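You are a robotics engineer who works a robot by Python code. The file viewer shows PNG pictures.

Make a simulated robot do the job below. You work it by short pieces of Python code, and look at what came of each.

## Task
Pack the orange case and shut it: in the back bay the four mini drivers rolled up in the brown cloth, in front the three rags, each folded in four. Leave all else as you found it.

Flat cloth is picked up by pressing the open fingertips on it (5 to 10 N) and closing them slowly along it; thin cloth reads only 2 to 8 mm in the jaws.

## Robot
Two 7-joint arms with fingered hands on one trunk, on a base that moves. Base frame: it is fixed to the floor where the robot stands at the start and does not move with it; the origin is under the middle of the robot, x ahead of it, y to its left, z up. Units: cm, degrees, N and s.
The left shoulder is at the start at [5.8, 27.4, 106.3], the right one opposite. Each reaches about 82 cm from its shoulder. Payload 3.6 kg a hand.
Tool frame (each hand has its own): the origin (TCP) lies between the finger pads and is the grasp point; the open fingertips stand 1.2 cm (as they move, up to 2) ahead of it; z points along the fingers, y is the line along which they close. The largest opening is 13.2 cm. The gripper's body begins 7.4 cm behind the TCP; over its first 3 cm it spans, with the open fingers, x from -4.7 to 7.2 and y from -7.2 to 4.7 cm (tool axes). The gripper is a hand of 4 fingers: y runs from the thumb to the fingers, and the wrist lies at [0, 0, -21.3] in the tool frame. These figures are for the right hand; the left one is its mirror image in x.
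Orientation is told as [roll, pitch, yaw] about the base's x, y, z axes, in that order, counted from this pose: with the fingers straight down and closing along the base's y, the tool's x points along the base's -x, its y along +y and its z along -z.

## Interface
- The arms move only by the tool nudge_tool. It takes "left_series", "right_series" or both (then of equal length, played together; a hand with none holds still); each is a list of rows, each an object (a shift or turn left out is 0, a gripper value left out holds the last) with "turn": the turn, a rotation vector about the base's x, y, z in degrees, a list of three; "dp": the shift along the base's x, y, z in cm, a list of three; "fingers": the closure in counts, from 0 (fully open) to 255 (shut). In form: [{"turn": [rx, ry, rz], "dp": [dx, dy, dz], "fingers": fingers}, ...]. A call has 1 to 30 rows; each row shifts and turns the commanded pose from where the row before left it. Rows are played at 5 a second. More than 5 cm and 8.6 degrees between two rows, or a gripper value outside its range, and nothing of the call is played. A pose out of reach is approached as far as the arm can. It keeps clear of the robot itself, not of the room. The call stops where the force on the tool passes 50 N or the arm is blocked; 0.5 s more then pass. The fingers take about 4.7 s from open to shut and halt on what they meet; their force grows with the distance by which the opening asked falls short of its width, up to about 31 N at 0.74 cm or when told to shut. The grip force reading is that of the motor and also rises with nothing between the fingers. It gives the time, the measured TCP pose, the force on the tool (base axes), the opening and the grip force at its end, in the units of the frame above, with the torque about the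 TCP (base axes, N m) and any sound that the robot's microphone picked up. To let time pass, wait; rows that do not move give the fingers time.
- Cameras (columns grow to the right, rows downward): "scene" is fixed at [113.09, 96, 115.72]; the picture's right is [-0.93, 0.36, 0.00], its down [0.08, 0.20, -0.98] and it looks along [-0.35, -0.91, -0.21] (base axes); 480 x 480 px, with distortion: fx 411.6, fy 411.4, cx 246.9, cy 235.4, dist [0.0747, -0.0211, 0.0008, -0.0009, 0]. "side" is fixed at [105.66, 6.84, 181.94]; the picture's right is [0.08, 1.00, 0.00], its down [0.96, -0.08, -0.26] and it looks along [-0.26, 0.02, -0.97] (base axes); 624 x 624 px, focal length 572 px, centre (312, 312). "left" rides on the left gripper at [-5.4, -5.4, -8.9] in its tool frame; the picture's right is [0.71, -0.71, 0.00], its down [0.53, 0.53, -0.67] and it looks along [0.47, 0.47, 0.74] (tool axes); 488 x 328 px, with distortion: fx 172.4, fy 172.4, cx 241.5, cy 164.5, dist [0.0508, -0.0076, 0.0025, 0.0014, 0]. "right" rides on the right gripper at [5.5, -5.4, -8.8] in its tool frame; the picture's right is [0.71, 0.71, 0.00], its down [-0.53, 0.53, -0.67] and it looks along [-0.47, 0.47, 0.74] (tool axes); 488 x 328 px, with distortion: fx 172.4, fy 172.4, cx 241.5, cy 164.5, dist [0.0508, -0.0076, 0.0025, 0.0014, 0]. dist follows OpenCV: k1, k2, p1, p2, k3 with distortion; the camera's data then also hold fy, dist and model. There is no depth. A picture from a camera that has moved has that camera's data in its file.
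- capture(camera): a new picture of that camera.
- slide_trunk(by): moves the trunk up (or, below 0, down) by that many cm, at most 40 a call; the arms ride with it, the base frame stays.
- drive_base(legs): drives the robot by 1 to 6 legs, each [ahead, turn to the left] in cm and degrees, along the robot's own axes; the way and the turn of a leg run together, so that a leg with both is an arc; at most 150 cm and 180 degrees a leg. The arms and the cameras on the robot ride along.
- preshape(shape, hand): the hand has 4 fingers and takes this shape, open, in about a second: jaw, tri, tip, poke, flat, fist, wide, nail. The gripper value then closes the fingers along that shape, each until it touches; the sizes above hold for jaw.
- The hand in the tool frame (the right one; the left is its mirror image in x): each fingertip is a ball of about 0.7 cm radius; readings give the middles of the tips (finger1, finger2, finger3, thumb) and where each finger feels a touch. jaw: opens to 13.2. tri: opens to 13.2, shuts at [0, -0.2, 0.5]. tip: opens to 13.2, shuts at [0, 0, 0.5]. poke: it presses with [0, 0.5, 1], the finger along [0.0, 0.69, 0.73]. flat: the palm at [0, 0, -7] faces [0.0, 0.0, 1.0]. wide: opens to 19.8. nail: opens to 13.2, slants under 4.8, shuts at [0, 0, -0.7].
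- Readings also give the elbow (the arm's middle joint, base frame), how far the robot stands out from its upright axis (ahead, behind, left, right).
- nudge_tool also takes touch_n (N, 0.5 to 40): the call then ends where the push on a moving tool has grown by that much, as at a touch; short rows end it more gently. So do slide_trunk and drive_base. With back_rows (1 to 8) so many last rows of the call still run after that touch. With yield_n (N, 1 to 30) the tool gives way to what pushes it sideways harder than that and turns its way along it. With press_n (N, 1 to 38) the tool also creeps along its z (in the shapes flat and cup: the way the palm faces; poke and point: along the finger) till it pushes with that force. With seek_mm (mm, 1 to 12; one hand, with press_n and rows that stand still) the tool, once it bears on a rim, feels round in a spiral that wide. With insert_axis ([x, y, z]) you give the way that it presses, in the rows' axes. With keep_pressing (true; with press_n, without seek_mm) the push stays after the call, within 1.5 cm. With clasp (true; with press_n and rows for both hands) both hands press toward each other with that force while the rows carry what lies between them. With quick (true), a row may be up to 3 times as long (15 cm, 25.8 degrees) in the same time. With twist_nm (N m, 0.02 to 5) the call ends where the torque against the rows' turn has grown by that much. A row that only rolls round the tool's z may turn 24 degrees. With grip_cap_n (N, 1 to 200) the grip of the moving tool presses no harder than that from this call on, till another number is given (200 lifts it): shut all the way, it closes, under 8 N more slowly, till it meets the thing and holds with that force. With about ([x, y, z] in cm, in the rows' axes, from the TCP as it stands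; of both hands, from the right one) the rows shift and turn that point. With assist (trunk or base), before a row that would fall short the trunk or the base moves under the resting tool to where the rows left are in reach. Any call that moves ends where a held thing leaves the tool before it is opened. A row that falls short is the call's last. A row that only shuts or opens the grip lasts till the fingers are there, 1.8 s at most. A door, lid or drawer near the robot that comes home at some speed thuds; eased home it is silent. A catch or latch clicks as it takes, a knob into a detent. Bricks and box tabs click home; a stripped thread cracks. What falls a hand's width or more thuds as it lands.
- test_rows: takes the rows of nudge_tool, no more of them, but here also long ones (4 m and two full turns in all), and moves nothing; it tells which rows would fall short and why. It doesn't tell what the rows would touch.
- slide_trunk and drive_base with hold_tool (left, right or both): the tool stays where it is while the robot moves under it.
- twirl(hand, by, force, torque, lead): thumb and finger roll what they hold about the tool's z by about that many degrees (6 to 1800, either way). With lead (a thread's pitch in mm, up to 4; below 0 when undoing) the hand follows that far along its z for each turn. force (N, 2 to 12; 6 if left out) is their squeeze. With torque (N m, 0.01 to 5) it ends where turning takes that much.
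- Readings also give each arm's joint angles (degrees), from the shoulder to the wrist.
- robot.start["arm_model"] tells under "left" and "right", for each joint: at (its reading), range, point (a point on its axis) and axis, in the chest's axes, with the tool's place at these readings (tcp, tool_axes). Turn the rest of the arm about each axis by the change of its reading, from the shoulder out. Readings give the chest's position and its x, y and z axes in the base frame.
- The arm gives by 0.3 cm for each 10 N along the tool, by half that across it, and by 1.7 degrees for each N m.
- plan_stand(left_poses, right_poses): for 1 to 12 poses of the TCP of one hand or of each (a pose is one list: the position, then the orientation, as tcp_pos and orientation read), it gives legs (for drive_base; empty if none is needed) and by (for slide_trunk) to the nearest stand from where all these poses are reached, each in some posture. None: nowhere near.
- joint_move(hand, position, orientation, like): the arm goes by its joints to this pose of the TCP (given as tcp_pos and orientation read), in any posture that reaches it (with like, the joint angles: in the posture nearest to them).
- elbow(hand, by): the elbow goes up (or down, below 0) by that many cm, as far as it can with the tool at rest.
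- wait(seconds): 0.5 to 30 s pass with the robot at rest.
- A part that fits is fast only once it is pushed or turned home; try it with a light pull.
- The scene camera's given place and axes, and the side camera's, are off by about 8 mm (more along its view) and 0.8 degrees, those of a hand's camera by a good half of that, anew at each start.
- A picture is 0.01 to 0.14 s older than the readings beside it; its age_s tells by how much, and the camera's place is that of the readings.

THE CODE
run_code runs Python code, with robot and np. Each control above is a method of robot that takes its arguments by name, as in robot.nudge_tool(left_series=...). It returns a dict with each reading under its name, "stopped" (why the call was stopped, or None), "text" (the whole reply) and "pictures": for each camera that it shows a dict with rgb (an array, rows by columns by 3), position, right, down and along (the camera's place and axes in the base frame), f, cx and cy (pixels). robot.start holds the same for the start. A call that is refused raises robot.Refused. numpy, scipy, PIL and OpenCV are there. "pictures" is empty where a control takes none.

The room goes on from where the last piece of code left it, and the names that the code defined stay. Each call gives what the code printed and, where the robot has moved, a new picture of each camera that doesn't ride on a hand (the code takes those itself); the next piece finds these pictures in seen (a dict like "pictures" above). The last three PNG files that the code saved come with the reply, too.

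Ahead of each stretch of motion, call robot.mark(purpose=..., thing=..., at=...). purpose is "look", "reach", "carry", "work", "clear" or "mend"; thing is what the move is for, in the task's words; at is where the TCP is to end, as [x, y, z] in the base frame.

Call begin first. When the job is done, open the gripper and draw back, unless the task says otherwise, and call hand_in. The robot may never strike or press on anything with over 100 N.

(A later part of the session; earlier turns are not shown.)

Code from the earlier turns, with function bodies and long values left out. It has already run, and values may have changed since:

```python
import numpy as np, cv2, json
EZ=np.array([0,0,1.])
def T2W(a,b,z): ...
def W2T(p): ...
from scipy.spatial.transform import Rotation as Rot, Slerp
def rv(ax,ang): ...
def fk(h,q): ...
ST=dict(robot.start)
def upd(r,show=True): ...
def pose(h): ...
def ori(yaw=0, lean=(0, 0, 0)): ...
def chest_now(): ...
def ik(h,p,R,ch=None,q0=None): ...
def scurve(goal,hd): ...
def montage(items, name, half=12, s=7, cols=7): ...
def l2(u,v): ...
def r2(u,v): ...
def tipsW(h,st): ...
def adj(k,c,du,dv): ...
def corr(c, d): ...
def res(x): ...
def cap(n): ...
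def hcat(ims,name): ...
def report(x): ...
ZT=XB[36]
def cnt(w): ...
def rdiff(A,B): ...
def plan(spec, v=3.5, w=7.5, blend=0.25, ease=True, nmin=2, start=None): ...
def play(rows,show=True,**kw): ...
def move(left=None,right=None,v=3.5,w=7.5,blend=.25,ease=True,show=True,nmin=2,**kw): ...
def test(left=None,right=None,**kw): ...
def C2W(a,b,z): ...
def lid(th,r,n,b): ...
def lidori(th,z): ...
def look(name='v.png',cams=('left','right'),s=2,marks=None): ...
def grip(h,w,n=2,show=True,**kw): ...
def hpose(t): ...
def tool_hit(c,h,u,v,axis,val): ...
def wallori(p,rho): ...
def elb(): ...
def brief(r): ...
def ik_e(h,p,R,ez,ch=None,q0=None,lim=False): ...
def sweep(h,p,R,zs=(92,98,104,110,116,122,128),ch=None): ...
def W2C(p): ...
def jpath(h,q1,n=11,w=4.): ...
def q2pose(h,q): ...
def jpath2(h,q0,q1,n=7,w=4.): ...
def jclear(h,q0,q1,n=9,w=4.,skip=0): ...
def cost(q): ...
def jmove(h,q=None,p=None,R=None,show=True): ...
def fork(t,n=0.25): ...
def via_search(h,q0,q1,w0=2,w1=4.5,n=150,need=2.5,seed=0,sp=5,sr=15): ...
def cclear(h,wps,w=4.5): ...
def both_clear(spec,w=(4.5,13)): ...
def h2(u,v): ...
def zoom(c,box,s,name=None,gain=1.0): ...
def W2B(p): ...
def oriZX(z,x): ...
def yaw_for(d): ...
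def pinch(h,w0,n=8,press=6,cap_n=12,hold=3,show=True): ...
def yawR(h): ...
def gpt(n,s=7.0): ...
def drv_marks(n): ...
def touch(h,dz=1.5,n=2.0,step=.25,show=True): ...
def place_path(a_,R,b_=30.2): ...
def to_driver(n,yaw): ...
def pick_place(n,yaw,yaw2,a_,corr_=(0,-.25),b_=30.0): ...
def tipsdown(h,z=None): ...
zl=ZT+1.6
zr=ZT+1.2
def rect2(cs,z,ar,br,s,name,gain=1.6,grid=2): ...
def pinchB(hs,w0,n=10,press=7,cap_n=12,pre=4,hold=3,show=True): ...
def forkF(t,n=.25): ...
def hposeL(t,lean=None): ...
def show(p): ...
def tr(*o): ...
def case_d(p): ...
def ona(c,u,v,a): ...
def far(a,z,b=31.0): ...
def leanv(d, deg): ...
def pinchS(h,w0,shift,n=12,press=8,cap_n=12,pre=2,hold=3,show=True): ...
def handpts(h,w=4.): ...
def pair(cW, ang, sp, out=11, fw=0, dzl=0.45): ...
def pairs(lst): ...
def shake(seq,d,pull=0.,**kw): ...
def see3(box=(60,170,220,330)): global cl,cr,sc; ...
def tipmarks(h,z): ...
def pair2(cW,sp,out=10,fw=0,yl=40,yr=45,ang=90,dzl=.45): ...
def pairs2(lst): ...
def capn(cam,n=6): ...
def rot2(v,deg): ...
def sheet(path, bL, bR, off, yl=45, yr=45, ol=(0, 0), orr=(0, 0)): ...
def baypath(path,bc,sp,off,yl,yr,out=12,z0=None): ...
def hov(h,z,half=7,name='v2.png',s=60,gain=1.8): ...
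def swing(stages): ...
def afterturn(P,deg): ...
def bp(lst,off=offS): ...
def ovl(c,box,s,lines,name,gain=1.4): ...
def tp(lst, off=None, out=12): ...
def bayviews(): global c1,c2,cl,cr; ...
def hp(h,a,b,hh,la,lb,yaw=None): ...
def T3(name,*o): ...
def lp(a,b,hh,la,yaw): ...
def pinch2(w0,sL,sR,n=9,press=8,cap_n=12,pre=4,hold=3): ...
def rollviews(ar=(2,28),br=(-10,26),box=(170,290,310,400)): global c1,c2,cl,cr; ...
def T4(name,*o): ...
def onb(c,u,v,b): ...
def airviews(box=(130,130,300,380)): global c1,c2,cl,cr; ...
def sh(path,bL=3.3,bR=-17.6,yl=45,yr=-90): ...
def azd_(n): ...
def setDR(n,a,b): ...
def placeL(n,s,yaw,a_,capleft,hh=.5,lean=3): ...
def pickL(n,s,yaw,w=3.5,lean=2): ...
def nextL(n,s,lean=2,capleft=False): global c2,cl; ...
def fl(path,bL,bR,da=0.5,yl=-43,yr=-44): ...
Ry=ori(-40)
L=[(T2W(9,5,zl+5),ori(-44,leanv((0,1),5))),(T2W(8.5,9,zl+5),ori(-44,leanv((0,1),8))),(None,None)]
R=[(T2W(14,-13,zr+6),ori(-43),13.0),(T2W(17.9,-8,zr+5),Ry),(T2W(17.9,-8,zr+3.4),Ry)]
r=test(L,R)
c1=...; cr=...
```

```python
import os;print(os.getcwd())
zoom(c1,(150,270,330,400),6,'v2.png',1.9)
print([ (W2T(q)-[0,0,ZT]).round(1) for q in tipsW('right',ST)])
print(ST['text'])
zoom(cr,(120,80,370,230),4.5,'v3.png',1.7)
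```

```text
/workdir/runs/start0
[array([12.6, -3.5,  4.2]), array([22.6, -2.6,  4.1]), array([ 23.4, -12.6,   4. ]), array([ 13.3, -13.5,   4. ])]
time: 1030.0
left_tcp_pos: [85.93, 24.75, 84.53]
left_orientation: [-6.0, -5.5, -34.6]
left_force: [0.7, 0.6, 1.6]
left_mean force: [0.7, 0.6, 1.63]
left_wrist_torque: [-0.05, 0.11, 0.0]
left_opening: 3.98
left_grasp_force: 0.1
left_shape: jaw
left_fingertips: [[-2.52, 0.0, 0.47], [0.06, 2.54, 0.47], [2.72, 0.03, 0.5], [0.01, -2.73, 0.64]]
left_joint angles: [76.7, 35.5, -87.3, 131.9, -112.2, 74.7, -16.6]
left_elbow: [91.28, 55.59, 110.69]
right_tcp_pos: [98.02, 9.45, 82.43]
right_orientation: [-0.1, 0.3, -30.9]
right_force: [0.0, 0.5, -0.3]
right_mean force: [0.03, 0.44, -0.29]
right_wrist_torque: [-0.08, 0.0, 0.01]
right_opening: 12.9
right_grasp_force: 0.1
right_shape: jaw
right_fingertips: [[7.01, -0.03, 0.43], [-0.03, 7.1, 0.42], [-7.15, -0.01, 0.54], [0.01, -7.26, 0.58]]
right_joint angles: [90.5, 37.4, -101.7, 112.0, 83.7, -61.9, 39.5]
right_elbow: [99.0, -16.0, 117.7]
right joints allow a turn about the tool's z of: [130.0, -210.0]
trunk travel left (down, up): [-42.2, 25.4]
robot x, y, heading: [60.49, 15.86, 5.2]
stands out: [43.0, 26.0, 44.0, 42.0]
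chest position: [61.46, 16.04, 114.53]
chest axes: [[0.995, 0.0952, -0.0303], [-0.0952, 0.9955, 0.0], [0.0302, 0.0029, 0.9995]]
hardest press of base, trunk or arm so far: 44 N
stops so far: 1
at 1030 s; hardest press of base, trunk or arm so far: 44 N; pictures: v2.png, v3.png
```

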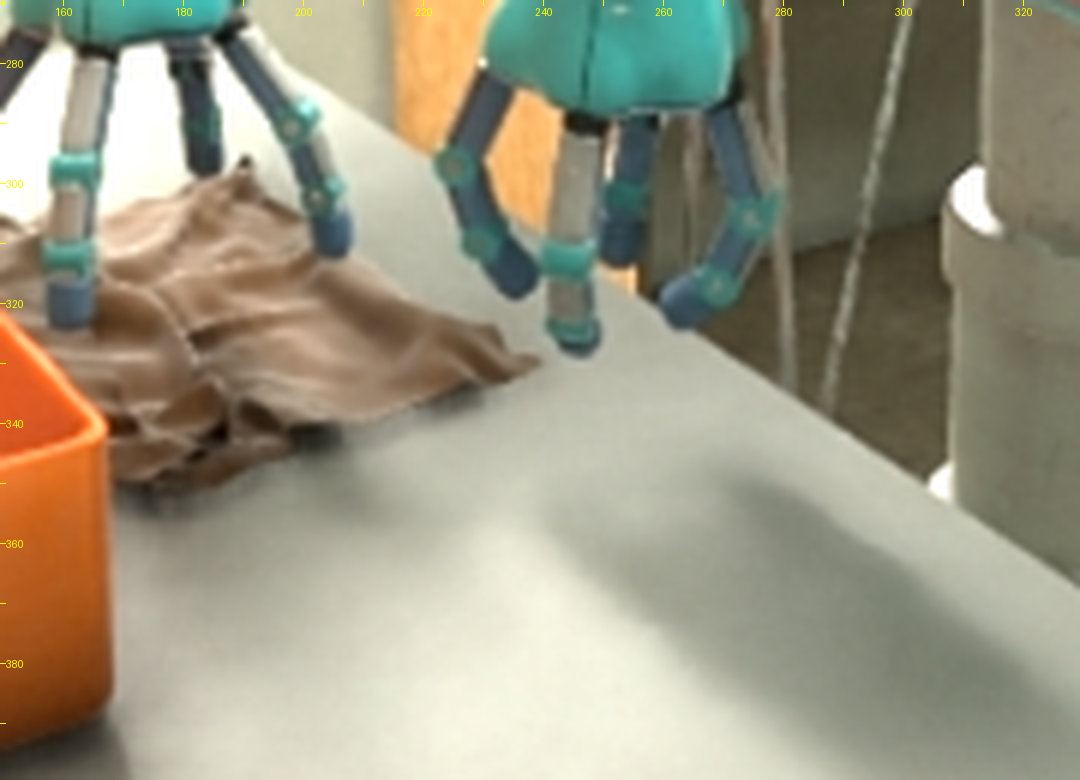

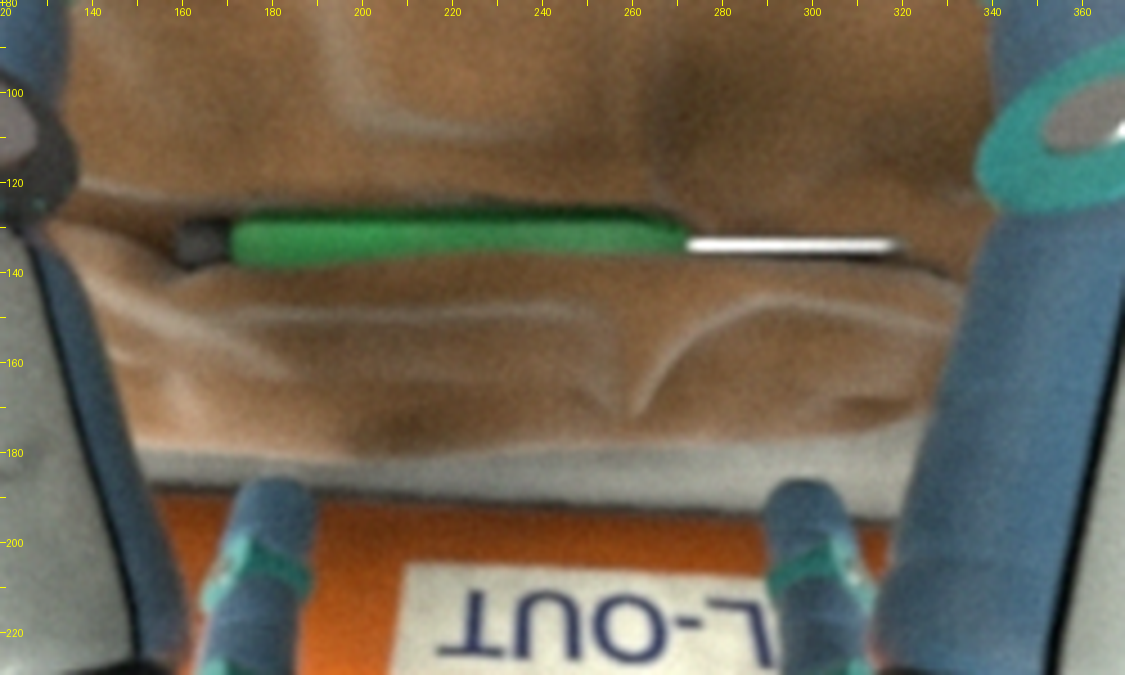

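```python
Rr=ori(-44,leanv((1,0),7))
def tcp_for_far(a,b,h,R):
    tp_=np.array([[0,7.15,0.45],[-7.15,0,0.5]])@R.T
    m=tp_.mean(0)
    return T2W(a,b,zr+h-0.5)-m
path=[(tcp_for_far(23.2,-7.8,2.5,Rr),Rr),(tcp_for_far(22.7,-7.8,1.85,Rr),Rr),(tcp_for_far(18.7,-7.8,1.85,Rr),Rr),(tcp_for_far(17.1,-7.8,0.8,Rr),Rr),(tcp_for_far(15.8,-7.8,0.75,Rr),Rr)]
for p,R in path: print((W2T(p)-[0,0,ZT]).round(1),[(W2T(p+R@np.array(q))-[0,0,ZT]).round(1) for q in ([7.1,0,.45],[0,7.1,.45],[-7.1,0,.5],[0,-7.2,.55])])
test(right=path);both_clear({'right':path},(4,13))
```

```text
[18.2 -7.9  4.3] [array([13.1, -3. ,  4.5]), array([23.1, -2.8,  3.2]), array([ 23.2, -12.8,   3.2]), array([ 13.2, -13.1,   4.4])]
[17.7 -7.9  3.6] [array([12.6, -3. ,  3.8]), array([22.6, -2.8,  2.6]), array([ 22.7, -12.8,   2.5]), array([ 12.7, -13.1,   3.7])]
[13.7 -7.9  3.6] [array([ 8.6, -3. ,  3.8]), array([18.6, -2.8,  2.6]), array([ 18.7, -12.8,   2.5]), array([  8.7, -13.1,   3.7])]
[12.1 -7.9  2.6] [array([ 7. , -3. ,  2.8]), array([17. , -2.8,  1.5]), array([ 17.1, -12.8,   1.5]), array([  7.1, -13.1,   2.7])]
[10.8 -7.9  2.5] [array([ 5.7, -3. ,  2.7]), array([15.7, -2.8,  1.5]), array([ 15.8, -12.8,   1.4]), array([  5.8, -13.1,   2.6])]
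6 rows: every row is in reach
right fingertips at the last pose, as now bent (base frame): [[85.1, 12.5, 80.5], [94.9, 14.2, 79.4], [96.6, 4.3, 79.4], [86.8, 2.5, 80.5]]
min hands, caseL, caseR, tableL, tableR [ 4.5 14.8  3.4  5.2  0.7]
at 1030 s; hardest press of base, trunk or arm so far: 44 N; pictures: scene, side
```

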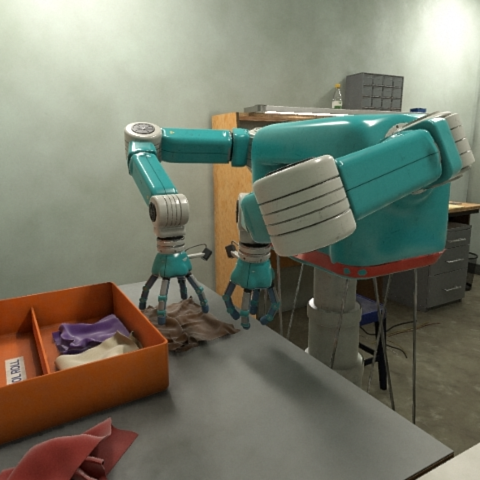

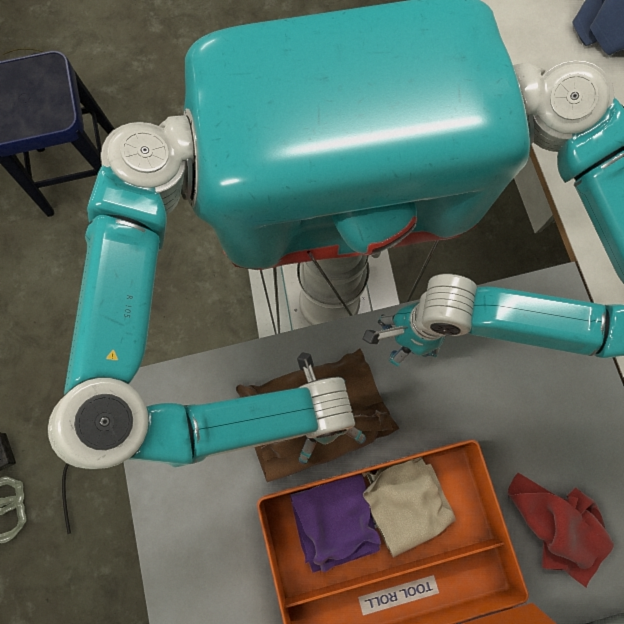

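```python
robot.mark(purpose='work',thing='brown cloth: smooth the flap over the drivers',at=path[-1][0].tolist())
r=move(right=path[:3],v=1.2,touch_n=7)
print(r['stopped'],r['right_force'])
A=capn('right',3)
zoom(A,(110,60,380,260),4,'v1.png',1.7)
```

```text
t=1032.7 stopped=None
 l: T[8.47, 9.06, 84.5] o[-6.0, -5.5, -34.6] F[0.7, 0.6, 1.8] open 3.98 g 0.0 q[77, 36, -87, 132, -112, 75, -17]
 r: T[13.68, -7.91, 81.49] o[-4.9, 4.7, -35.1] F[0.1, 0.4, -0.1] open 12.9 g 0.0 q[88, 37, -101, 115, 87, -63, 44]
elbows [ 18.6  38.7 110.7] [ 14.9 -33.3 116.4]
None [0.1, 0.4, -0.1]
at 1033 s; hardest press of base, trunk or arm so far: 44 N; pictures: scene, side, v1.png
```

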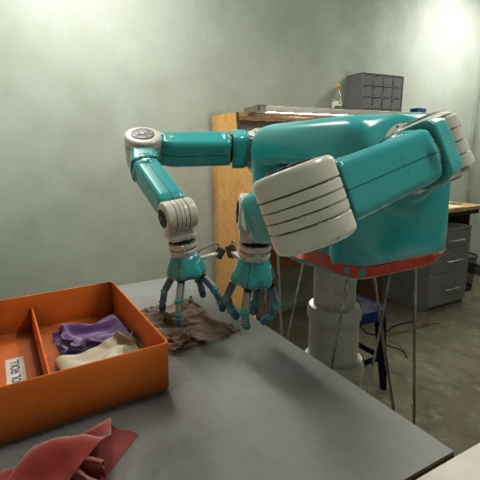

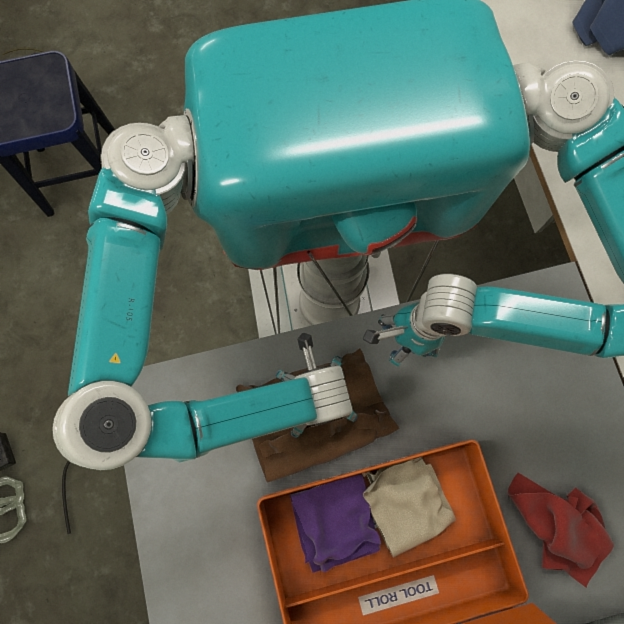

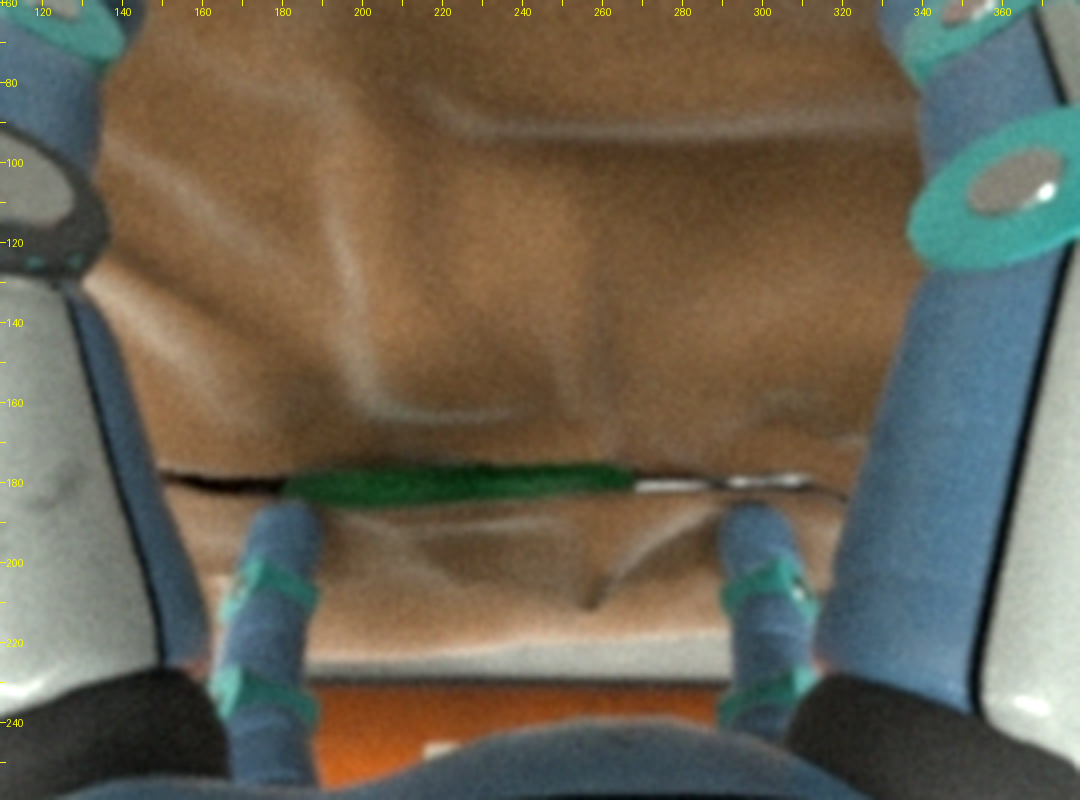

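```python
r=move(right=[(tcp_for_far(18.2,-7.8,1.35,Rr),Rr),(tcp_for_far(17.2,-7.8,0.7,Rr),Rr),(tcp_for_far(16.0,-7.8,0.6,Rr),Rr)],v=1.0,touch_n=7)
print(r['stopped'],r['right_force'])
rollviews((2,30),(-26,10),(150,270,280,370))
zoom(cr,(110,100,380,280),4,'v3.png',1.7)
```

```text
t=1034.5 stopped=None
 l: T[8.47, 9.07, 84.5] o[-6.0, -5.5, -34.6] F[0.7, 0.6, 1.7] open 3.98 g 0.1 q[77, 36, -87, 132, -112, 75, -17]
 r: T[11.09, -7.86, 80.27] o[-4.8, 5.1, -35.2] F[0.0, 0.3, -0.2] open 12.9 g 0.1 q[88, 36, -104, 119, 83, -61, 50]
elbows [ 18.6  38.7 110.7] [ 14.9 -33.1 115.7]
None [0.0, 0.3, -0.2]
at 1035 s; hardest press of base, trunk or arm so far: 44 N; pictures: scene, side, v1.png, v2.png, v3.png
```

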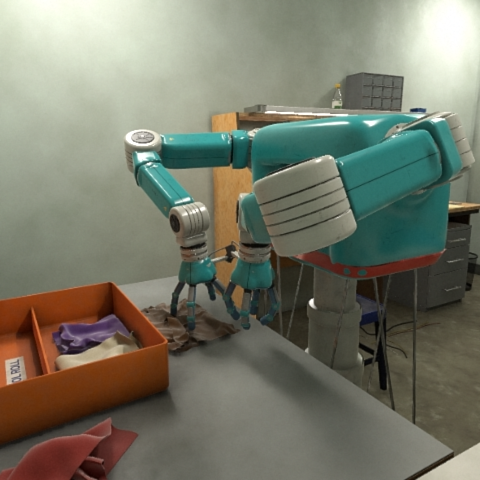

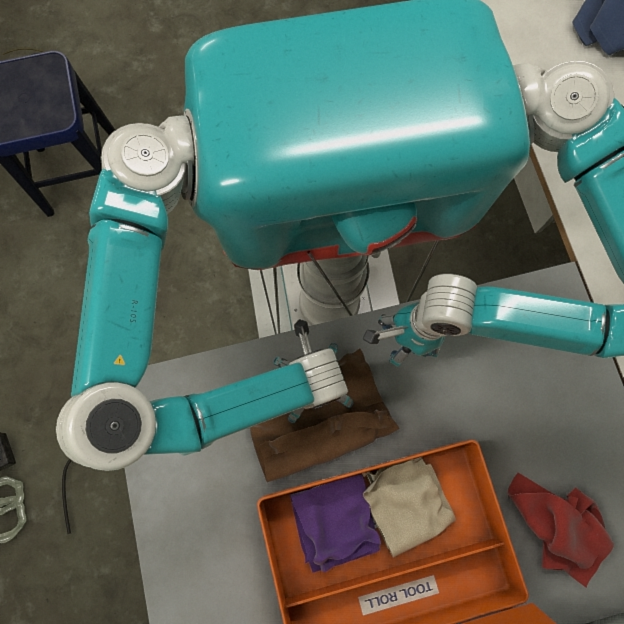

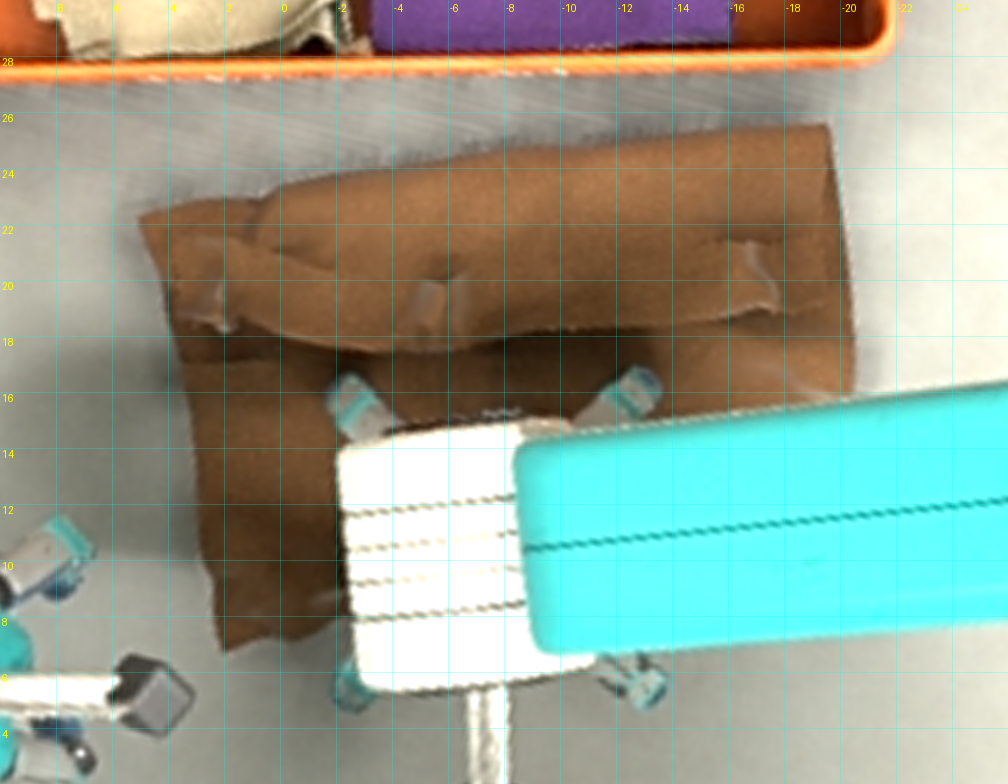

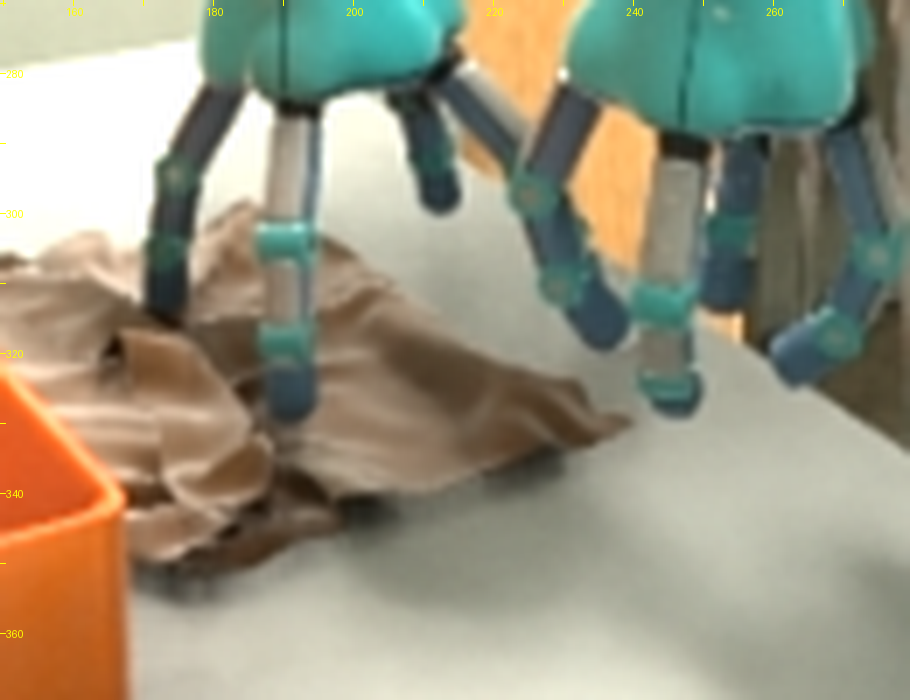

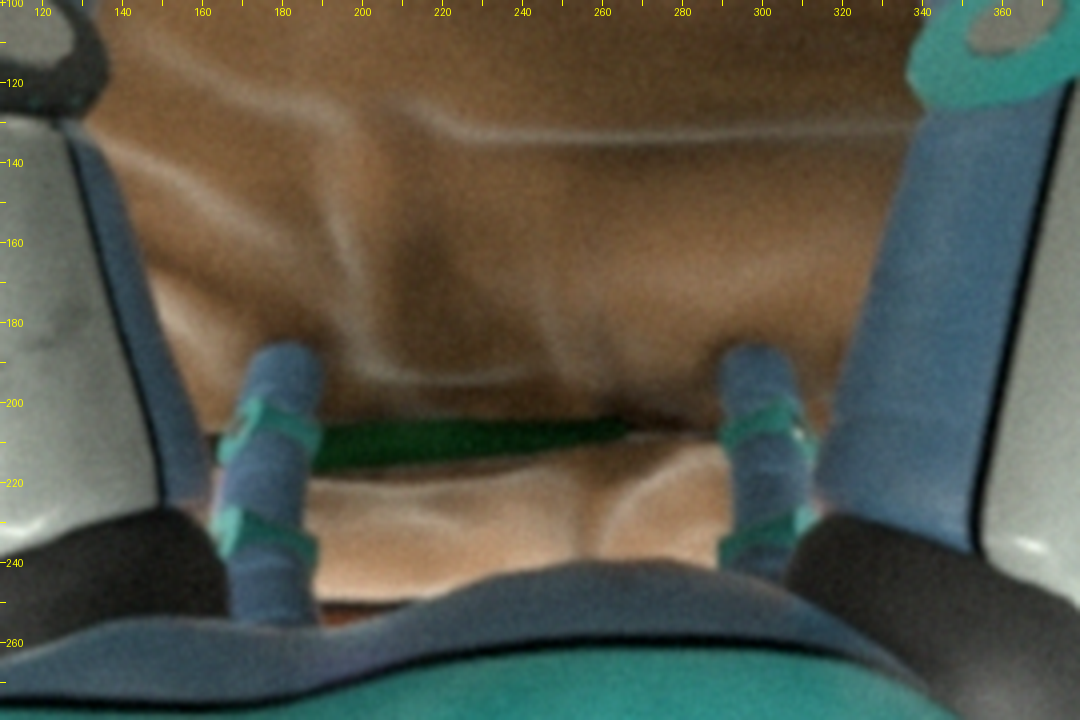

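```python
print(W2T(np.array(ST['chest position'])), handpts('right',3).round(1))
```

```text
[-17.07567475   4.29470976 114.48      ] [[  0.    2.2   0.5   0.7]
 [  0.   -2.2   0.5   0.7]
 [  0.    3.9  -3.2   1. ]
 [  0.   -3.9  -3.2   1. ]
 [  2.2   0.    0.5   0.7]
 [ -2.2   0.    0.5   0.7]
 [  3.9   0.   -3.2   1. ]
 [ -3.9   0.   -3.2   1. ]
 [  0.    0.   -9.    4.6]
 [  6.   -5.9  -9.7   1.9]
 [  4.3  -4.3 -10.8   0.8]
 [  0.    0.  -15.    4.3]
 [  0.    0.  -21.3   5.5]]
at 1035 s; hardest press of base, trunk or arm so far: 44 N; pictures: none, as the robot has not moved
```

```python
def flip(h,bc,half,y0,lst):
    s=1 if h=='left' else -1;z0=ZT+(0.4 if h=='left' else 0.0)
    return [(T2W(a,bc+s*(half+db),z0+hh),ori(y0+s*ro,leanv((la,s*lb),np.hypot(la,lb)))) for a,db,hh,la,lb,ro in lst]
FL=[(-4.5,3.5,1.0,-28,42,0),(-1.8,0,0.3,-28,42,0),(0,0,5,-15,38,15),(5.5,0,9,0,32,40),(11,0,6.5,15,32,60),(15,0,3,28,32,75)]
for bc in (-2.75,-6):
  for h,ys in (('left',(-101,-11)),('right',(-79,11,101))):
    for y0 in ys:
        q=None;print(bc,h,y0)
        for p,R in flip(h,bc,10.8,y0,FL):
            q,e1,e2=ik(h,p,R,q0=q);print('    ',q.round(0),round(e1,1),round(e2,1),'elbow',)
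```

```text
-2.75 left -101
     [  87.  -22. -138.  143. -163.  113.   15.] 1.6 12.6 elbow
     [  99.  -22. -135.  140. -163.  103.   19.] 1.4 10.5 elbow
     [ 124.  -22. -127.  143. -163.   80.   49.] 3.0 11.0 elbow
     [ 108.   36. -125.  143. -163.   30.   21.] 0.5 1.1 elbow
     [  85.   49. -105.  124.  -87.   28.  -47.] 0.0 0.0 elbow
     [ 72.  44. -92. 101. -59.  47. -64.] 0.0 0.0 elbow
-2.75 left -11
     [ -65.    0.  -29.  143. -148.   55. -116.] 0.5 0.9 elbow
     [ -61.   -8.  -34.  140. -158.   59. -114.] 0.0 0.0 elbow
     [ -38.  -10.  -31.  143. -163.   90.  -75.] 2.7 5.2 elbow
     [  10.    9.  -34.  143. -141.  114.    7.] 0.1 0.2 elbow
     [  17.    8.  -23.  122. -124.  114.   22.] 0.0 0.0 elbow
     [  24.    7.  -19.  100. -117.  114.   29.] 0.0 0.0 elbow
-2.75 right -79
     [  56.   68. -146.  143.  -67.  -53.  147.] 0.3 0.9 elbow
     [  63.   55. -146.  143.  -55.  -62.  147.] 0.1 0.3 elbow
     [  80.   66. -142.  143.  -44.  -28.  171.] 2.8 6.7 elbow
     [ 110.   60. -143.  143.   17.   -9.  171.] 0.4 1.2 elbow
     [ 110.   47. -146.  127.   45.    8.  171.] 1.5 7.3 elbow
     [ 104.   41. -146.  119.   63.   11.  171.] 3.4 20.8 elbow
-2.75 right 11
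     [  56.   68. -146.  143.  -67.  -53.   57.] 0.3 0.9 elbow
     [  63.   54. -146.  143.  -55.  -62.   57.] 0.1 0.3 elbow
     [  83.   62. -146.  143.  -49.  -31.   88.] 2.6 6.8 elbow
     [ 112.   57. -146.  143.   -2.   -9.  101.] 0.4 1.1 elbow
     [ 111.   47. -146.  121.    9.   20.  119.] 0.0 0.0 elbow
     [ 103.   36. -146.   97.   11.   44.  138.] 0.0 0.0 elbow
-2.75 right 101
     [  56.   68. -146.  143.  -67.  -53.  -33.] 0.3 0.9 elbow
     [  63.   54. -146.  143.  -55.  -62.  -33.] 0.1 0.3 elbow
     [  83.   62. -146.  143.  -49.  -31.   -2.] 2.6 6.8 elbow
     [ 112.   57. -146.  143.   -2.   -9.   11.] 0.4 1.1 elbow
     [ 111.   47. -146.  121.   10.   20.   29.] 0.0 0.0 elbow
     [ 103.   36. -146.   97.   11.   44.   48.] 0.0 0.0 elbow
-6 left -101
     [  93.  -22. -133.  142. -163.  108.   15.] 1.4 10.0 elbow
     [ 101.  -22. -131.  137. -163.   98.   17.] 1.1 8.5 elbow
     [  -2.   20.  -55.  143. -163.   84. -110.] 1.7 5.0 elbow
     [  11.    4.  -39.  140. -146.  114.  -82.] 0.0 0.0 elbow
     [  18.    3.  -26.  119. -129.  114.  -68.] 0.0 0.0 elbow
     [  25.    2.  -20.   97. -122.  114.  -62.] 0.0 0.0 elbow
-6 left -11
     [ -59.    6.  -40.  142. -163.   51. -100.] 0.0 0.0 elbow
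     [ -64.  -13.  -39.  137. -163.   57. -116.] 0.0 0.0 elbow
     [  -3.   19.  -54.  143. -163.   84.  -22.] 1.7 5.1 elbow
     [  11.    4.  -39.  140. -146.  114.    8.] 0.0 0.0 elbow
     [  18.    3.  -26.  119. -129.  114.   22.] 0.0 0.0 elbow
     [  25.    2.  -20.   97. -122.  114.   28.] 0.0 0.0 elbow
-6 right -79
     [-37.  77. -32. 142.  33. -11.  34.] 0.0 0.0 elbow
     [-29.  67. -36. 142.  32. -23.  35.] 0.0 0.0 elbow
     [-27.  26.  -0. 143.  65. -87.  20.] 1.9 5.1 elbow
     [   2.   26.   -4.  143.   68. -114.   76.] 0.0 0.0 elbow
     [  15.   29.  -11.  119.   76. -114.   96.] 0.0 0.0 elbow
     [  25.   28.  -19.   96.   81. -114.  105.] 0.0 0.0 elbow
-6 right 11
     [  56.   78. -146.  142.  -74.  -45.   61.] 0.0 0.0 elbow
     [  58.   69. -141.  142.  -61.  -49.   56.] 0.0 0.0 elbow
     [  82.   74. -146.  143.  -54.  -23.   86.] 2.1 5.8 elbow
     [ 110.   68. -146.  143.   49.   -8.   42.] 0.2 0.5 elbow
     [ 109.   53. -146.  120.   -4.   23.  126.] 0.0 0.0 elbow
     [ 101.   41. -145.   96.    4.   46.  140.] 0.0 0.0 elbow
-6 right 101
     [  56.   78. -146.  142.  -74.  -45.  -29.] 0.0 0.0 elbow
     [  58.   69. -141.  142.  -61.  -49.  -34.] 0.0 0.0 elbow
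     [  82.   74. -146.  143.  -54.  -23.   -4.] 2.1 5.8 elbow
     [ 110.   68. -146.  143.   49.   -8.  -48.] 0.2 0.5 elbow
     [ 109.   53. -146.  120.   -4.   23.   36.] 0.0 0.0 elbow
     [ 101.   41. -145.   96.    4.   46.   50.] 0.0 0.0 elbow
at 1035 s; hardest press of base, trunk or arm so far: 44 N; pictures: none, as the robot has not moved
```

```python
cp,cR=chest_now()
fw_=np.array([np.cos(np.radians(5.2)),np.sin(np.radians(5.2)),0])
def chain(h,path,ch,q=None,steps=4,p0=None):
    out=[];prev=p0
    for e in path:
        p,R=e[0],e[1]
        if prev is not None:
            sl=Slerp([0,1],Rot.from_matrix([prev[1],R]))
            for t in np.linspace(0,1,steps+1)[1:-1]:
                q,_,_=ik(h,prev[0]*(1-t)+p*t,sl(t).as_matrix(),ch=ch,q0=q)
        q,e1,e2=ik(h,p,R,ch=ch,q0=q);prev=(p,R)
        el=fk(h,q)[2]
        out.append((q,e1,e2,el))
    return out
print(fk('left',np.array(ST['left_joint angles']))[2])
for back in (11,16):
  ch=(cp-fw_*back,cR)
  for h,ys in (('left',(-101,-11)),('right',(-79,11))):
    for y0 in ys:
        print(back,h,y0)
        p0=pose(h);p0=(p0[0]-fw_*back,p0[1])
        for q,e1,e2,el in chain(h,flip(h,-6,10.8,y0,FL),ch,p0=p0): print('    ',q.round(0),round(e1,1),round(e2,1))
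```

```text
[array([ 1.89, 21.45,  0.14]), array([ 3.84285846, 27.80149955,  1.62492333]), array([12.48719343, 31.23079856,  0.55315787]), array([33.58420844, 36.6054457 , -2.82814743]), array([32.69291237, 27.24579693, -5.05863306]), array([25.22188391,  9.38284019, -8.00593868]), array([ 25.41568963,   8.61522166, -13.4480064 ])]
11 left -101
     [ -31.    4.  -34.  137. -163.   65. -171.] 0.1 0.7
     [ -25.   -1.  -34.  130. -163.   65. -171.] 0.3 2.5
     [  10.   17.  -44.  134. -155.   85. -111.] 0.0 0.0
     [  24.    4.  -26.  120. -138.  109.  -90.] 0.0 0.0
     [  32.   -1.  -14.   95. -132.  113.  -81.] 0.0 0.0
     [  43.   -2.   -7.   65. -129.  112.  -77.] 0.0 0.0
11 left -11
     [ -36.   -4.  -31.  137. -163.   68.  -91.] 0.0 0.1
     [ -34.  -15.  -29.  129. -163.   69.  -99.] 0.3 2.2
     [  10.   17.  -44.  134. -155.   85.  -22.] 0.0 0.0
     [  24.    4.  -26.  120. -139.  109.   -0.] 0.0 0.0
     [  32.   -1.  -14.   95. -132.  113.    9.] 0.0 0.0
     [  43.   -2.   -7.   65. -129.  112.   13.] 0.0 0.0
11 right -79
     [ 10.  84. -64. 135.   9. -10.  80.] 0.0 0.0
     [ 18.  76. -69. 134.  13. -17.  78.] 0.0 0.0
     [ 47.  82. -83. 137.  56. -24.  75.] 0.0 0.0
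     [ 63.  75. -79. 123.  99. -45.  77.] 0.0 0.0
     [ 66.  60. -79.  95. 119. -63.  80.] 0.0 0.0
     [ 67.  43. -82.  63. 128. -81.  82.] 0.0 0.0
11 right 11
     [  53.   84. -116.  135.  -59.  -20.   63.] 0.0 0.0
     [  59.   75. -119.  133.  -46.  -26.   57.] 0.0 0.0
     [  88.   74. -133.  136.  -15.  -13.   64.] 0.0 0.0
     [ 114.   58. -146.  122.   -3.   13.  102.] 0.0 0.0
     [ 107.   44. -146.   94.    7.   42.  121.] 0.0 0.0
     [  95.   30. -146.   62.   10.   69.  140.] 0.0 0.0
16 left -101
     [ -12.   16.  -38.  133. -163.   64. -149.] 0.0 0.0
     [ -11.    3.  -34.  125. -163.   66. -159.] 0.1 1.0
     [   7.    3.  -30.  126. -155.   91. -130.] 0.0 0.0
     [  26.   -7.  -15.  110. -148.  114. -105.] 0.0 0.0
     [  40.   -6.   -4.   82. -140.  114.  -91.] 0.0 0.0
     [  56.   -4.    3.   43. -137.  107.  -89.] 0.0 0.0
16 left -11
     [ -12.   16.  -38.  133. -163.   64.  -59.] 0.0 0.1
     [ -11.    3.  -34.  125. -163.   66.  -69.] 0.1 1.0
     [   7.    3.  -30.  126. -155.   91.  -40.] 0.0 0.0
     [  26.   -7.  -15.  110. -148.  114.  -15.] 0.0 0.0
     [  40.   -6.   -4.   82. -140.  114.   -1.] 0.0 0.0
     [  56.   -4.    3.   43. -137.  107.    1.] 0.0 0.0
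16 right -79
     [ 24.  82. -72. 129.  25.  -9.  71.] 0.0 0.0
     [ 29.  74. -73. 127.  26. -15.  71.] 0.0 0.0
     [ 56.  78. -88. 128.  72. -22.  63.] 0.0 0.0
     [ 69.  70. -83. 112. 108. -46.  69.] 0.0 0.0
     [ 71.  54. -83.  81. 125. -66.  72.] 0.0 0.0
     [ 72.  31. -85.  36. 133. -90.  71.] 0.0 0.0
16 right 11
     [ 37.  83. -88. 130. -20.  -8.  28.] 0.0 0.0
     [ 46.  75. -94. 127. -14. -14.  27.] 0.0 0.0
     [  87.   72. -126.  127.   17.   -6.   35.] 0.0 0.0
     [ 114.   53. -146.  111.    7.   21.   96.] 0.0 0.0
     [ 104.   39. -146.   80.    9.   51.  122.] 0.0 0.0
     [  86.   23. -146.   35.   11.   84.  143.] 0.0 0.0
at 1035 s; hardest press of base, trunk or arm so far: 44 N; pictures: none, as the robot has not moved
```

```python
def elb(h,q,ch):
    pts=fk(h,q)[2];return (W2T(ch[0]+ch[1]@pts[3])-[0,0,ZT]).round(0)
for back in (11,15):
  ch=(cp-fw_*back,cR)
  for lb in (0,-8):
   FL2=[(-5.5,0,1.0,-45,lb,0),(-1.8,0,0.3,-45,lb,0),(0,0,5,-30,lb,0),(5.5,0,9,-10,lb,0),(11,0,6.5,8,lb,0),(15,0,3,12,lb,0)]
   for h,y0 in (('left',-44),('left',46),('right',-46),('right',44)):
        print(back,lb,h,y0)
        p0=pose(h);p0=(p0[0]-fw_*back,p0[1])
        for q,e1,e2,el in chain(h,flip(h,-4,9.5,y0,FL2),ch,p0=p0)[1::2]: print('    ',q.round(0),round(e1,1),round(e2,1),elb(h,q,ch))
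```

```text
11 0 left -44
     [  81.   -2. -114.  119. -145.  108.   18.] 0.0 0.0 [ 5. 20. 28.]
     [  86.   26.  -86.  115. -108.   82.  -22.] 0.0 0.0 [ 9. 33. 36.]
     [ 78.  20. -81.  73. -88.  81. -64.] 0.0 0.0 [ 8. 31. 31.]
11 0 left 46
     [  81.   -2. -114.  119. -145.  108.  108.] 0.0 0.0 [ 5. 20. 28.]
     [  86.   26.  -86.  115. -108.   82.   68.] 0.0 0.0 [ 9. 33. 36.]
     [ 78.  20. -81.  73. -88.  81.  26.] 0.0 0.0 [ 8. 31. 31.]
11 0 right -46
     [  95.    2. -146.  139.   21.  -98.  135.] 0.0 0.0 [  4. -15.  35.]
     [ 131.   25. -146.  129.   64.  -18.   83.] 0.0 0.0 [ -1. -21.  58.]
     [  99.   32. -123.   84.  125.  -54.    2.] 0.0 0.0 [  5. -29.  43.]
11 0 right 44
     [  96.    1. -146.  139.   21.  -97.   46.] 0.0 0.0 [  4. -14.  35.]
     [ 131.   25. -146.  129.   64.  -18.   -7.] 0.0 0.0 [ -1. -21.  58.]
     [  99.   32. -123.   84.  125.  -54.  -88.] 0.0 0.0 [  5. -29.  43.]
11 -8 left -44
     [  83.   -6. -113.  114. -135.  108.   16.] 0.0 0.0 [ 4. 18. 29.]
     [  87.   21.  -85.  110. -104.   90.  -23.] 0.0 0.0 [ 9. 30. 36.]
     [ 79.  15. -82.  67. -89.  88. -64.] 0.0 0.0 [ 8. 28. 31.]
11 -8 left 46
     [  83.   -6. -113.  114. -135.  108.  106.] 0.0 0.0 [ 4. 18. 29.]
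     [  87.   21.  -85.  110. -104.   90.   67.] 0.0 0.0 [ 9. 30. 36.]
     [ 79.  15. -82.  67. -89.  88.  26.] 0.0 0.0 [ 8. 28. 31.]
11 -8 right -46
     [  85.   12. -135.  137.   24. -105.  115.] 0.0 0.0 [  5. -21.  32.]
     [ 109.   41. -118.  128.   76.  -57.   61.] 0.0 0.0 [  2. -32.  49.]
     [  93.   32. -110.   82.  109.  -68.   12.] 0.0 0.0 [  5. -30.  40.]
11 -8 right 44
     [  98.   -4. -142.  136.   34.  -95.   44.] 0.0 0.0 [  3. -12.  36.]
     [ 130.   24. -140.  127.   81.  -29.  -21.] 0.0 0.0 [ -0. -20.  57.]
     [ 101.   27. -124.   81.  122.  -59.  -83.] 0.0 0.0 [  5. -26.  43.]
15 0 left -44
     [  78.    5. -111.  117. -150.  104.    8.] 0.0 0.0 [ 2. 24. 28.]
     [  84.   27.  -83.  108. -108.   83.  -31.] 0.0 0.0 [ 5. 34. 35.]
     [ 78.  15. -78.  59. -89.  84. -73.] 0.0 0.0 [ 4. 29. 30.]
15 0 left 46
     [  73.    6. -107.  117. -155.  107.   93.] 0.0 0.0 [ 1. 26. 25.]
     [  79.   26.  -77.  108. -111.   89.   57.] 0.0 0.0 [ 4. 34. 33.]
     [ 75.  15. -73.  59. -93.  87.  16.] 0.0 0.0 [ 3. 29. 29.]
15 0 right -46
     [  73.   34. -123.  136.    4.  -97.   91.] 0.0 0.0 [ -2. -34.  29.]
     [  97.   51. -106.  122.   75.  -59.   47.] 0.0 0.0 [ -3. -38.  45.]
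     [ 85.  34. -99.  71. 107. -72.   1.] 0.0 0.0 [  0. -31.  36.]
15 0 right 44
     [  98.    8. -145.  135.   17.  -89.   40.] 0.0 0.0 [  1. -18.  38.]
     [ 129.   27. -146.  121.   85.  -18.  -32.] 0.0 0.0 [ -4. -22.  57.]
     [  97.   29. -121.   71.  128.  -60.  -96.] 0.0 0.0 [  1. -28.  41.]
15 -8 left -44
     [  81.    0. -110.  111. -141.  106.    7.] 0.0 0.0 [ 1. 21. 29.]
     [  85.   22.  -83.  103. -105.   91.  -32.] 0.0 0.0 [ 5. 31. 35.]
     [ 80.   9. -79.  51. -91.  90. -74.] 0.0 0.0 [ 3. 26. 31.]
15 -8 left 46
     [  79.    1. -109.  111. -143.  108.   95.] 0.0 0.0 [ 1. 22. 28.]
     [  83.   21.  -81.  103. -107.   93.   58.] 0.0 0.0 [ 5. 31. 34.]
     [ 79.   9. -77.  51. -93.  91.  16.] 0.0 0.0 [ 3. 26. 30.]
15 -8 right -46
     [  77.   26. -125.  134.   15. -102.   95.] 0.0 0.0 [ -0. -30.  30.]
     [  96.   46. -103.  120.   76.  -69.   49.] 0.0 0.0 [ -2. -36.  44.]
     [ 85.  29. -98.  69. 102. -78.   6.] 0.0 0.0 [  1. -29.  36.]
15 -8 right 44
     [ 100.    4. -142.  133.   30.  -89.   37.] 0.0 0.0 [  1. -15.  38.]
     [ 126.   27. -139.  119.   90.  -32.  -35.] 0.0 0.0 [ -3. -22.  56.]
     [  98.   24. -122.   68.  125.  -64.  -91.] 0.0 0.0 [  1. -25.  41.]
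at 1035 s; hardest press of base, trunk or arm so far: 44 N; pictures: none, as the robot has not moved
```

```python
p,R=pose('right')
robot.mark(purpose='work',thing='brown cloth: slide its free edge over the table edge to grip it',at=(p-fw_*10.6-EZ*.6).tolist())
r=touch('right',dz=1.2,n=3.5,step=.2)
print(r['right_force'])
```

```text
t=1036.3 stopped=stopped in row 6 (right hand): the force on the tool changed by as much as was asked; the commanded pose now lies on the row's line, as far along as the tool got
 l: T[8.45, 9.07, 84.5] o[-6.0, -5.5, -34.6] F[0.7, 0.4, 1.8] open 3.98 g 0.0 q[77, 36, -87, 132, -112, 75, -17]
 r: T[11.08, -7.8, 79.52] o[-4.7, 5.0, -35.2] F[-0.4, 0.2, 1.2] open 12.9 g 0.0 q[87, 35, -104, 118, 82, -61, 50]
  stopped in row 6 (right hand): the force on the tool changed by as much as was asked; the commanded pose now lies on the row's line, as far along as the tool got
Traceback (most recent call last):
  File "code387", line 3, in <module>
    r=touch('right',dz=1.2,n=3.5,step=.2)
  File "code82", line 7, in touch
    return upd(robot.nudge_tool(**{h+'_series':[{'dp':[0,0,-step]}]*int(np.ceil(dz/step))},touch_n=n),show)
  File "code5", line 8, in upd
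    if show: brief(r)
             ~~~~~^^^
  File "code21", line 6, in brief
    _b(r);elb()
          ~~~^^
TypeError: elb() missing 3 required positional arguments: 'h', 'q', and 'ch'
at 1036 s; hardest press of base, trunk or arm so far: 44 N; pictures: scene, side
```

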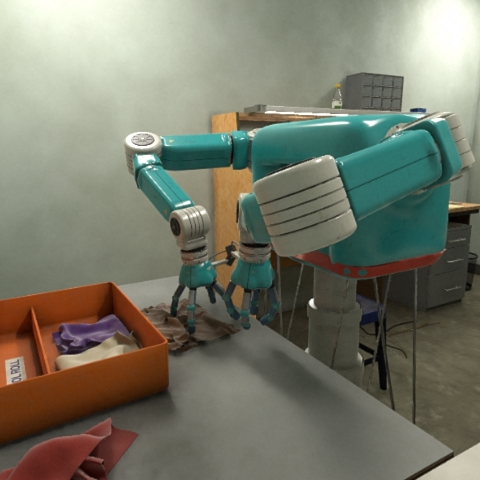

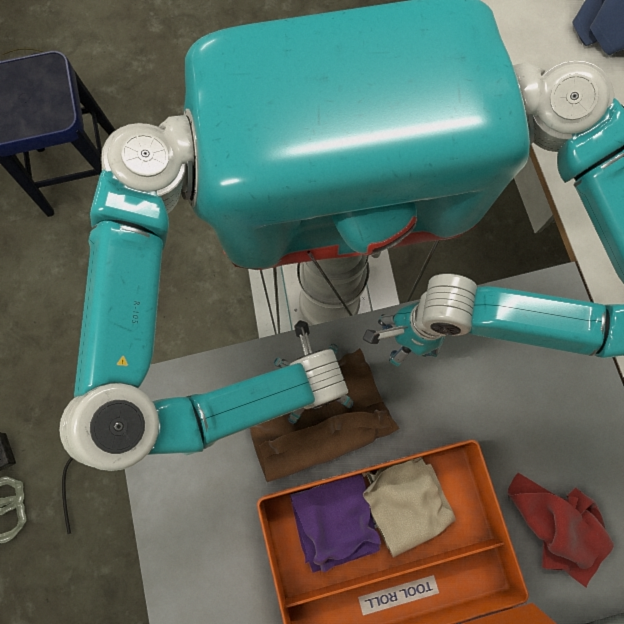

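```python
elbp=elb
def elb(): print('elbows',W2T(np.array(ST['left_elbow'])).round(1),W2T(np.array(ST['right_elbow'])).round(1))
print('\n'.join(l for l in ST['text'].split('\n') if 'right' in l))
print([ (W2T(q)-[0,0,ZT]).round(2) for q in tipsW('right',ST)])
```

```text
right_tcp_pos: [91.17, 8.55, 79.52]
right_orientation: [-4.7, 5.0, -35.2]
right_force: [-0.4, 0.2, 1.2]
right_wrist_torque: [-0.09, -0.06, -0.01]
right_opening: 12.9
right_grasp_force: 0.0
right_shape: jaw
right_fingertips: [[7.01, -0.03, 0.43], [-0.03, 7.2, 0.5], [-7.2, -0.05, 0.44], [0.01, -7.26, 0.58]]
right_joint angles: [86.6, 35.3, -104.0, 117.9, 82.1, -60.8, 50.1]
right_elbow: [98.99, -15.72, 115.1]
right joints allow a turn about the tool's z of: [120.0, -220.0]
stopped in row 6 (right hand): the force on the tool changed by as much as was asked; the commanded pose now lies on the row's line, as far along as the tool got
[array([ 6.01, -2.94,  1.84]), array([16.01, -2.65,  0.57]), array([ 16.12, -12.84,   0.6 ]), array([  5.98, -13.01,   1.68])]
at 1036 s; hardest press of base, trunk or arm so far: 44 N; pictures: none, as the robot has not moved
```

```python
p,R=pose('right');m=T2W(16.06,-7.75,p[2]);Rz=rv([0,0,1],-5)
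r=move(right=[(m+Rz@(p-m)-EZ*0.14,Rz@R)],v=1,w=3)
print(r['right_force'])
r=upd(robot.drive_base(legs=[[-11,0]]))
print(r['robot x, y, heading'],r['right_force'])
rollviews((-7,21),(-26,10),(160,270,290,370))
```

```text
t=1037.5 stopped=None
 l: T[8.45, 9.07, 84.51] o[-6.0, -5.5, -34.6] F[0.7, 0.6, 1.7] open 3.98 g 0.0 q[77, 36, -87, 132, -112, 75, -17]
 r: T[11.13, -7.45, 79.48] o[-4.7, 4.6, -40.1] F[0.2, -0.2, 2.9] open 12.95 g 0.0 q[86, 35, -104, 118, 82, -61, 55]
elbows [ 18.6  38.7 110.7] [ 15.  -32.8 114.9]
[0.2, -0.2, 2.9]
t=1039.1 stopped=None
 l: T[-2.28, 9.75, 84.47] o[-6.0, -5.5, -34.6] F[0.4, 0.4, 1.6] open 3.98 g 0.0 q[77, 36, -87, 132, -112, 75, -17]
 r: T[0.35, -6.77, 79.5] o[-4.8, 4.5, -40.1] F[-0.4, 0.1, 3.2] open 12.93 g 0.2 q[86, 35, -104, 118, 82, -61, 56]
elbows [  7.9  39.5 110.7] [  4.3 -32.1 114.9]
[49.79, 15.13, 5.4] [-0.4, 0.1, 3.2]
at 1039 s; hardest press of base, trunk or arm so far: 44 N; pictures: scene, side, v1.png, v2.png, v3.png
```

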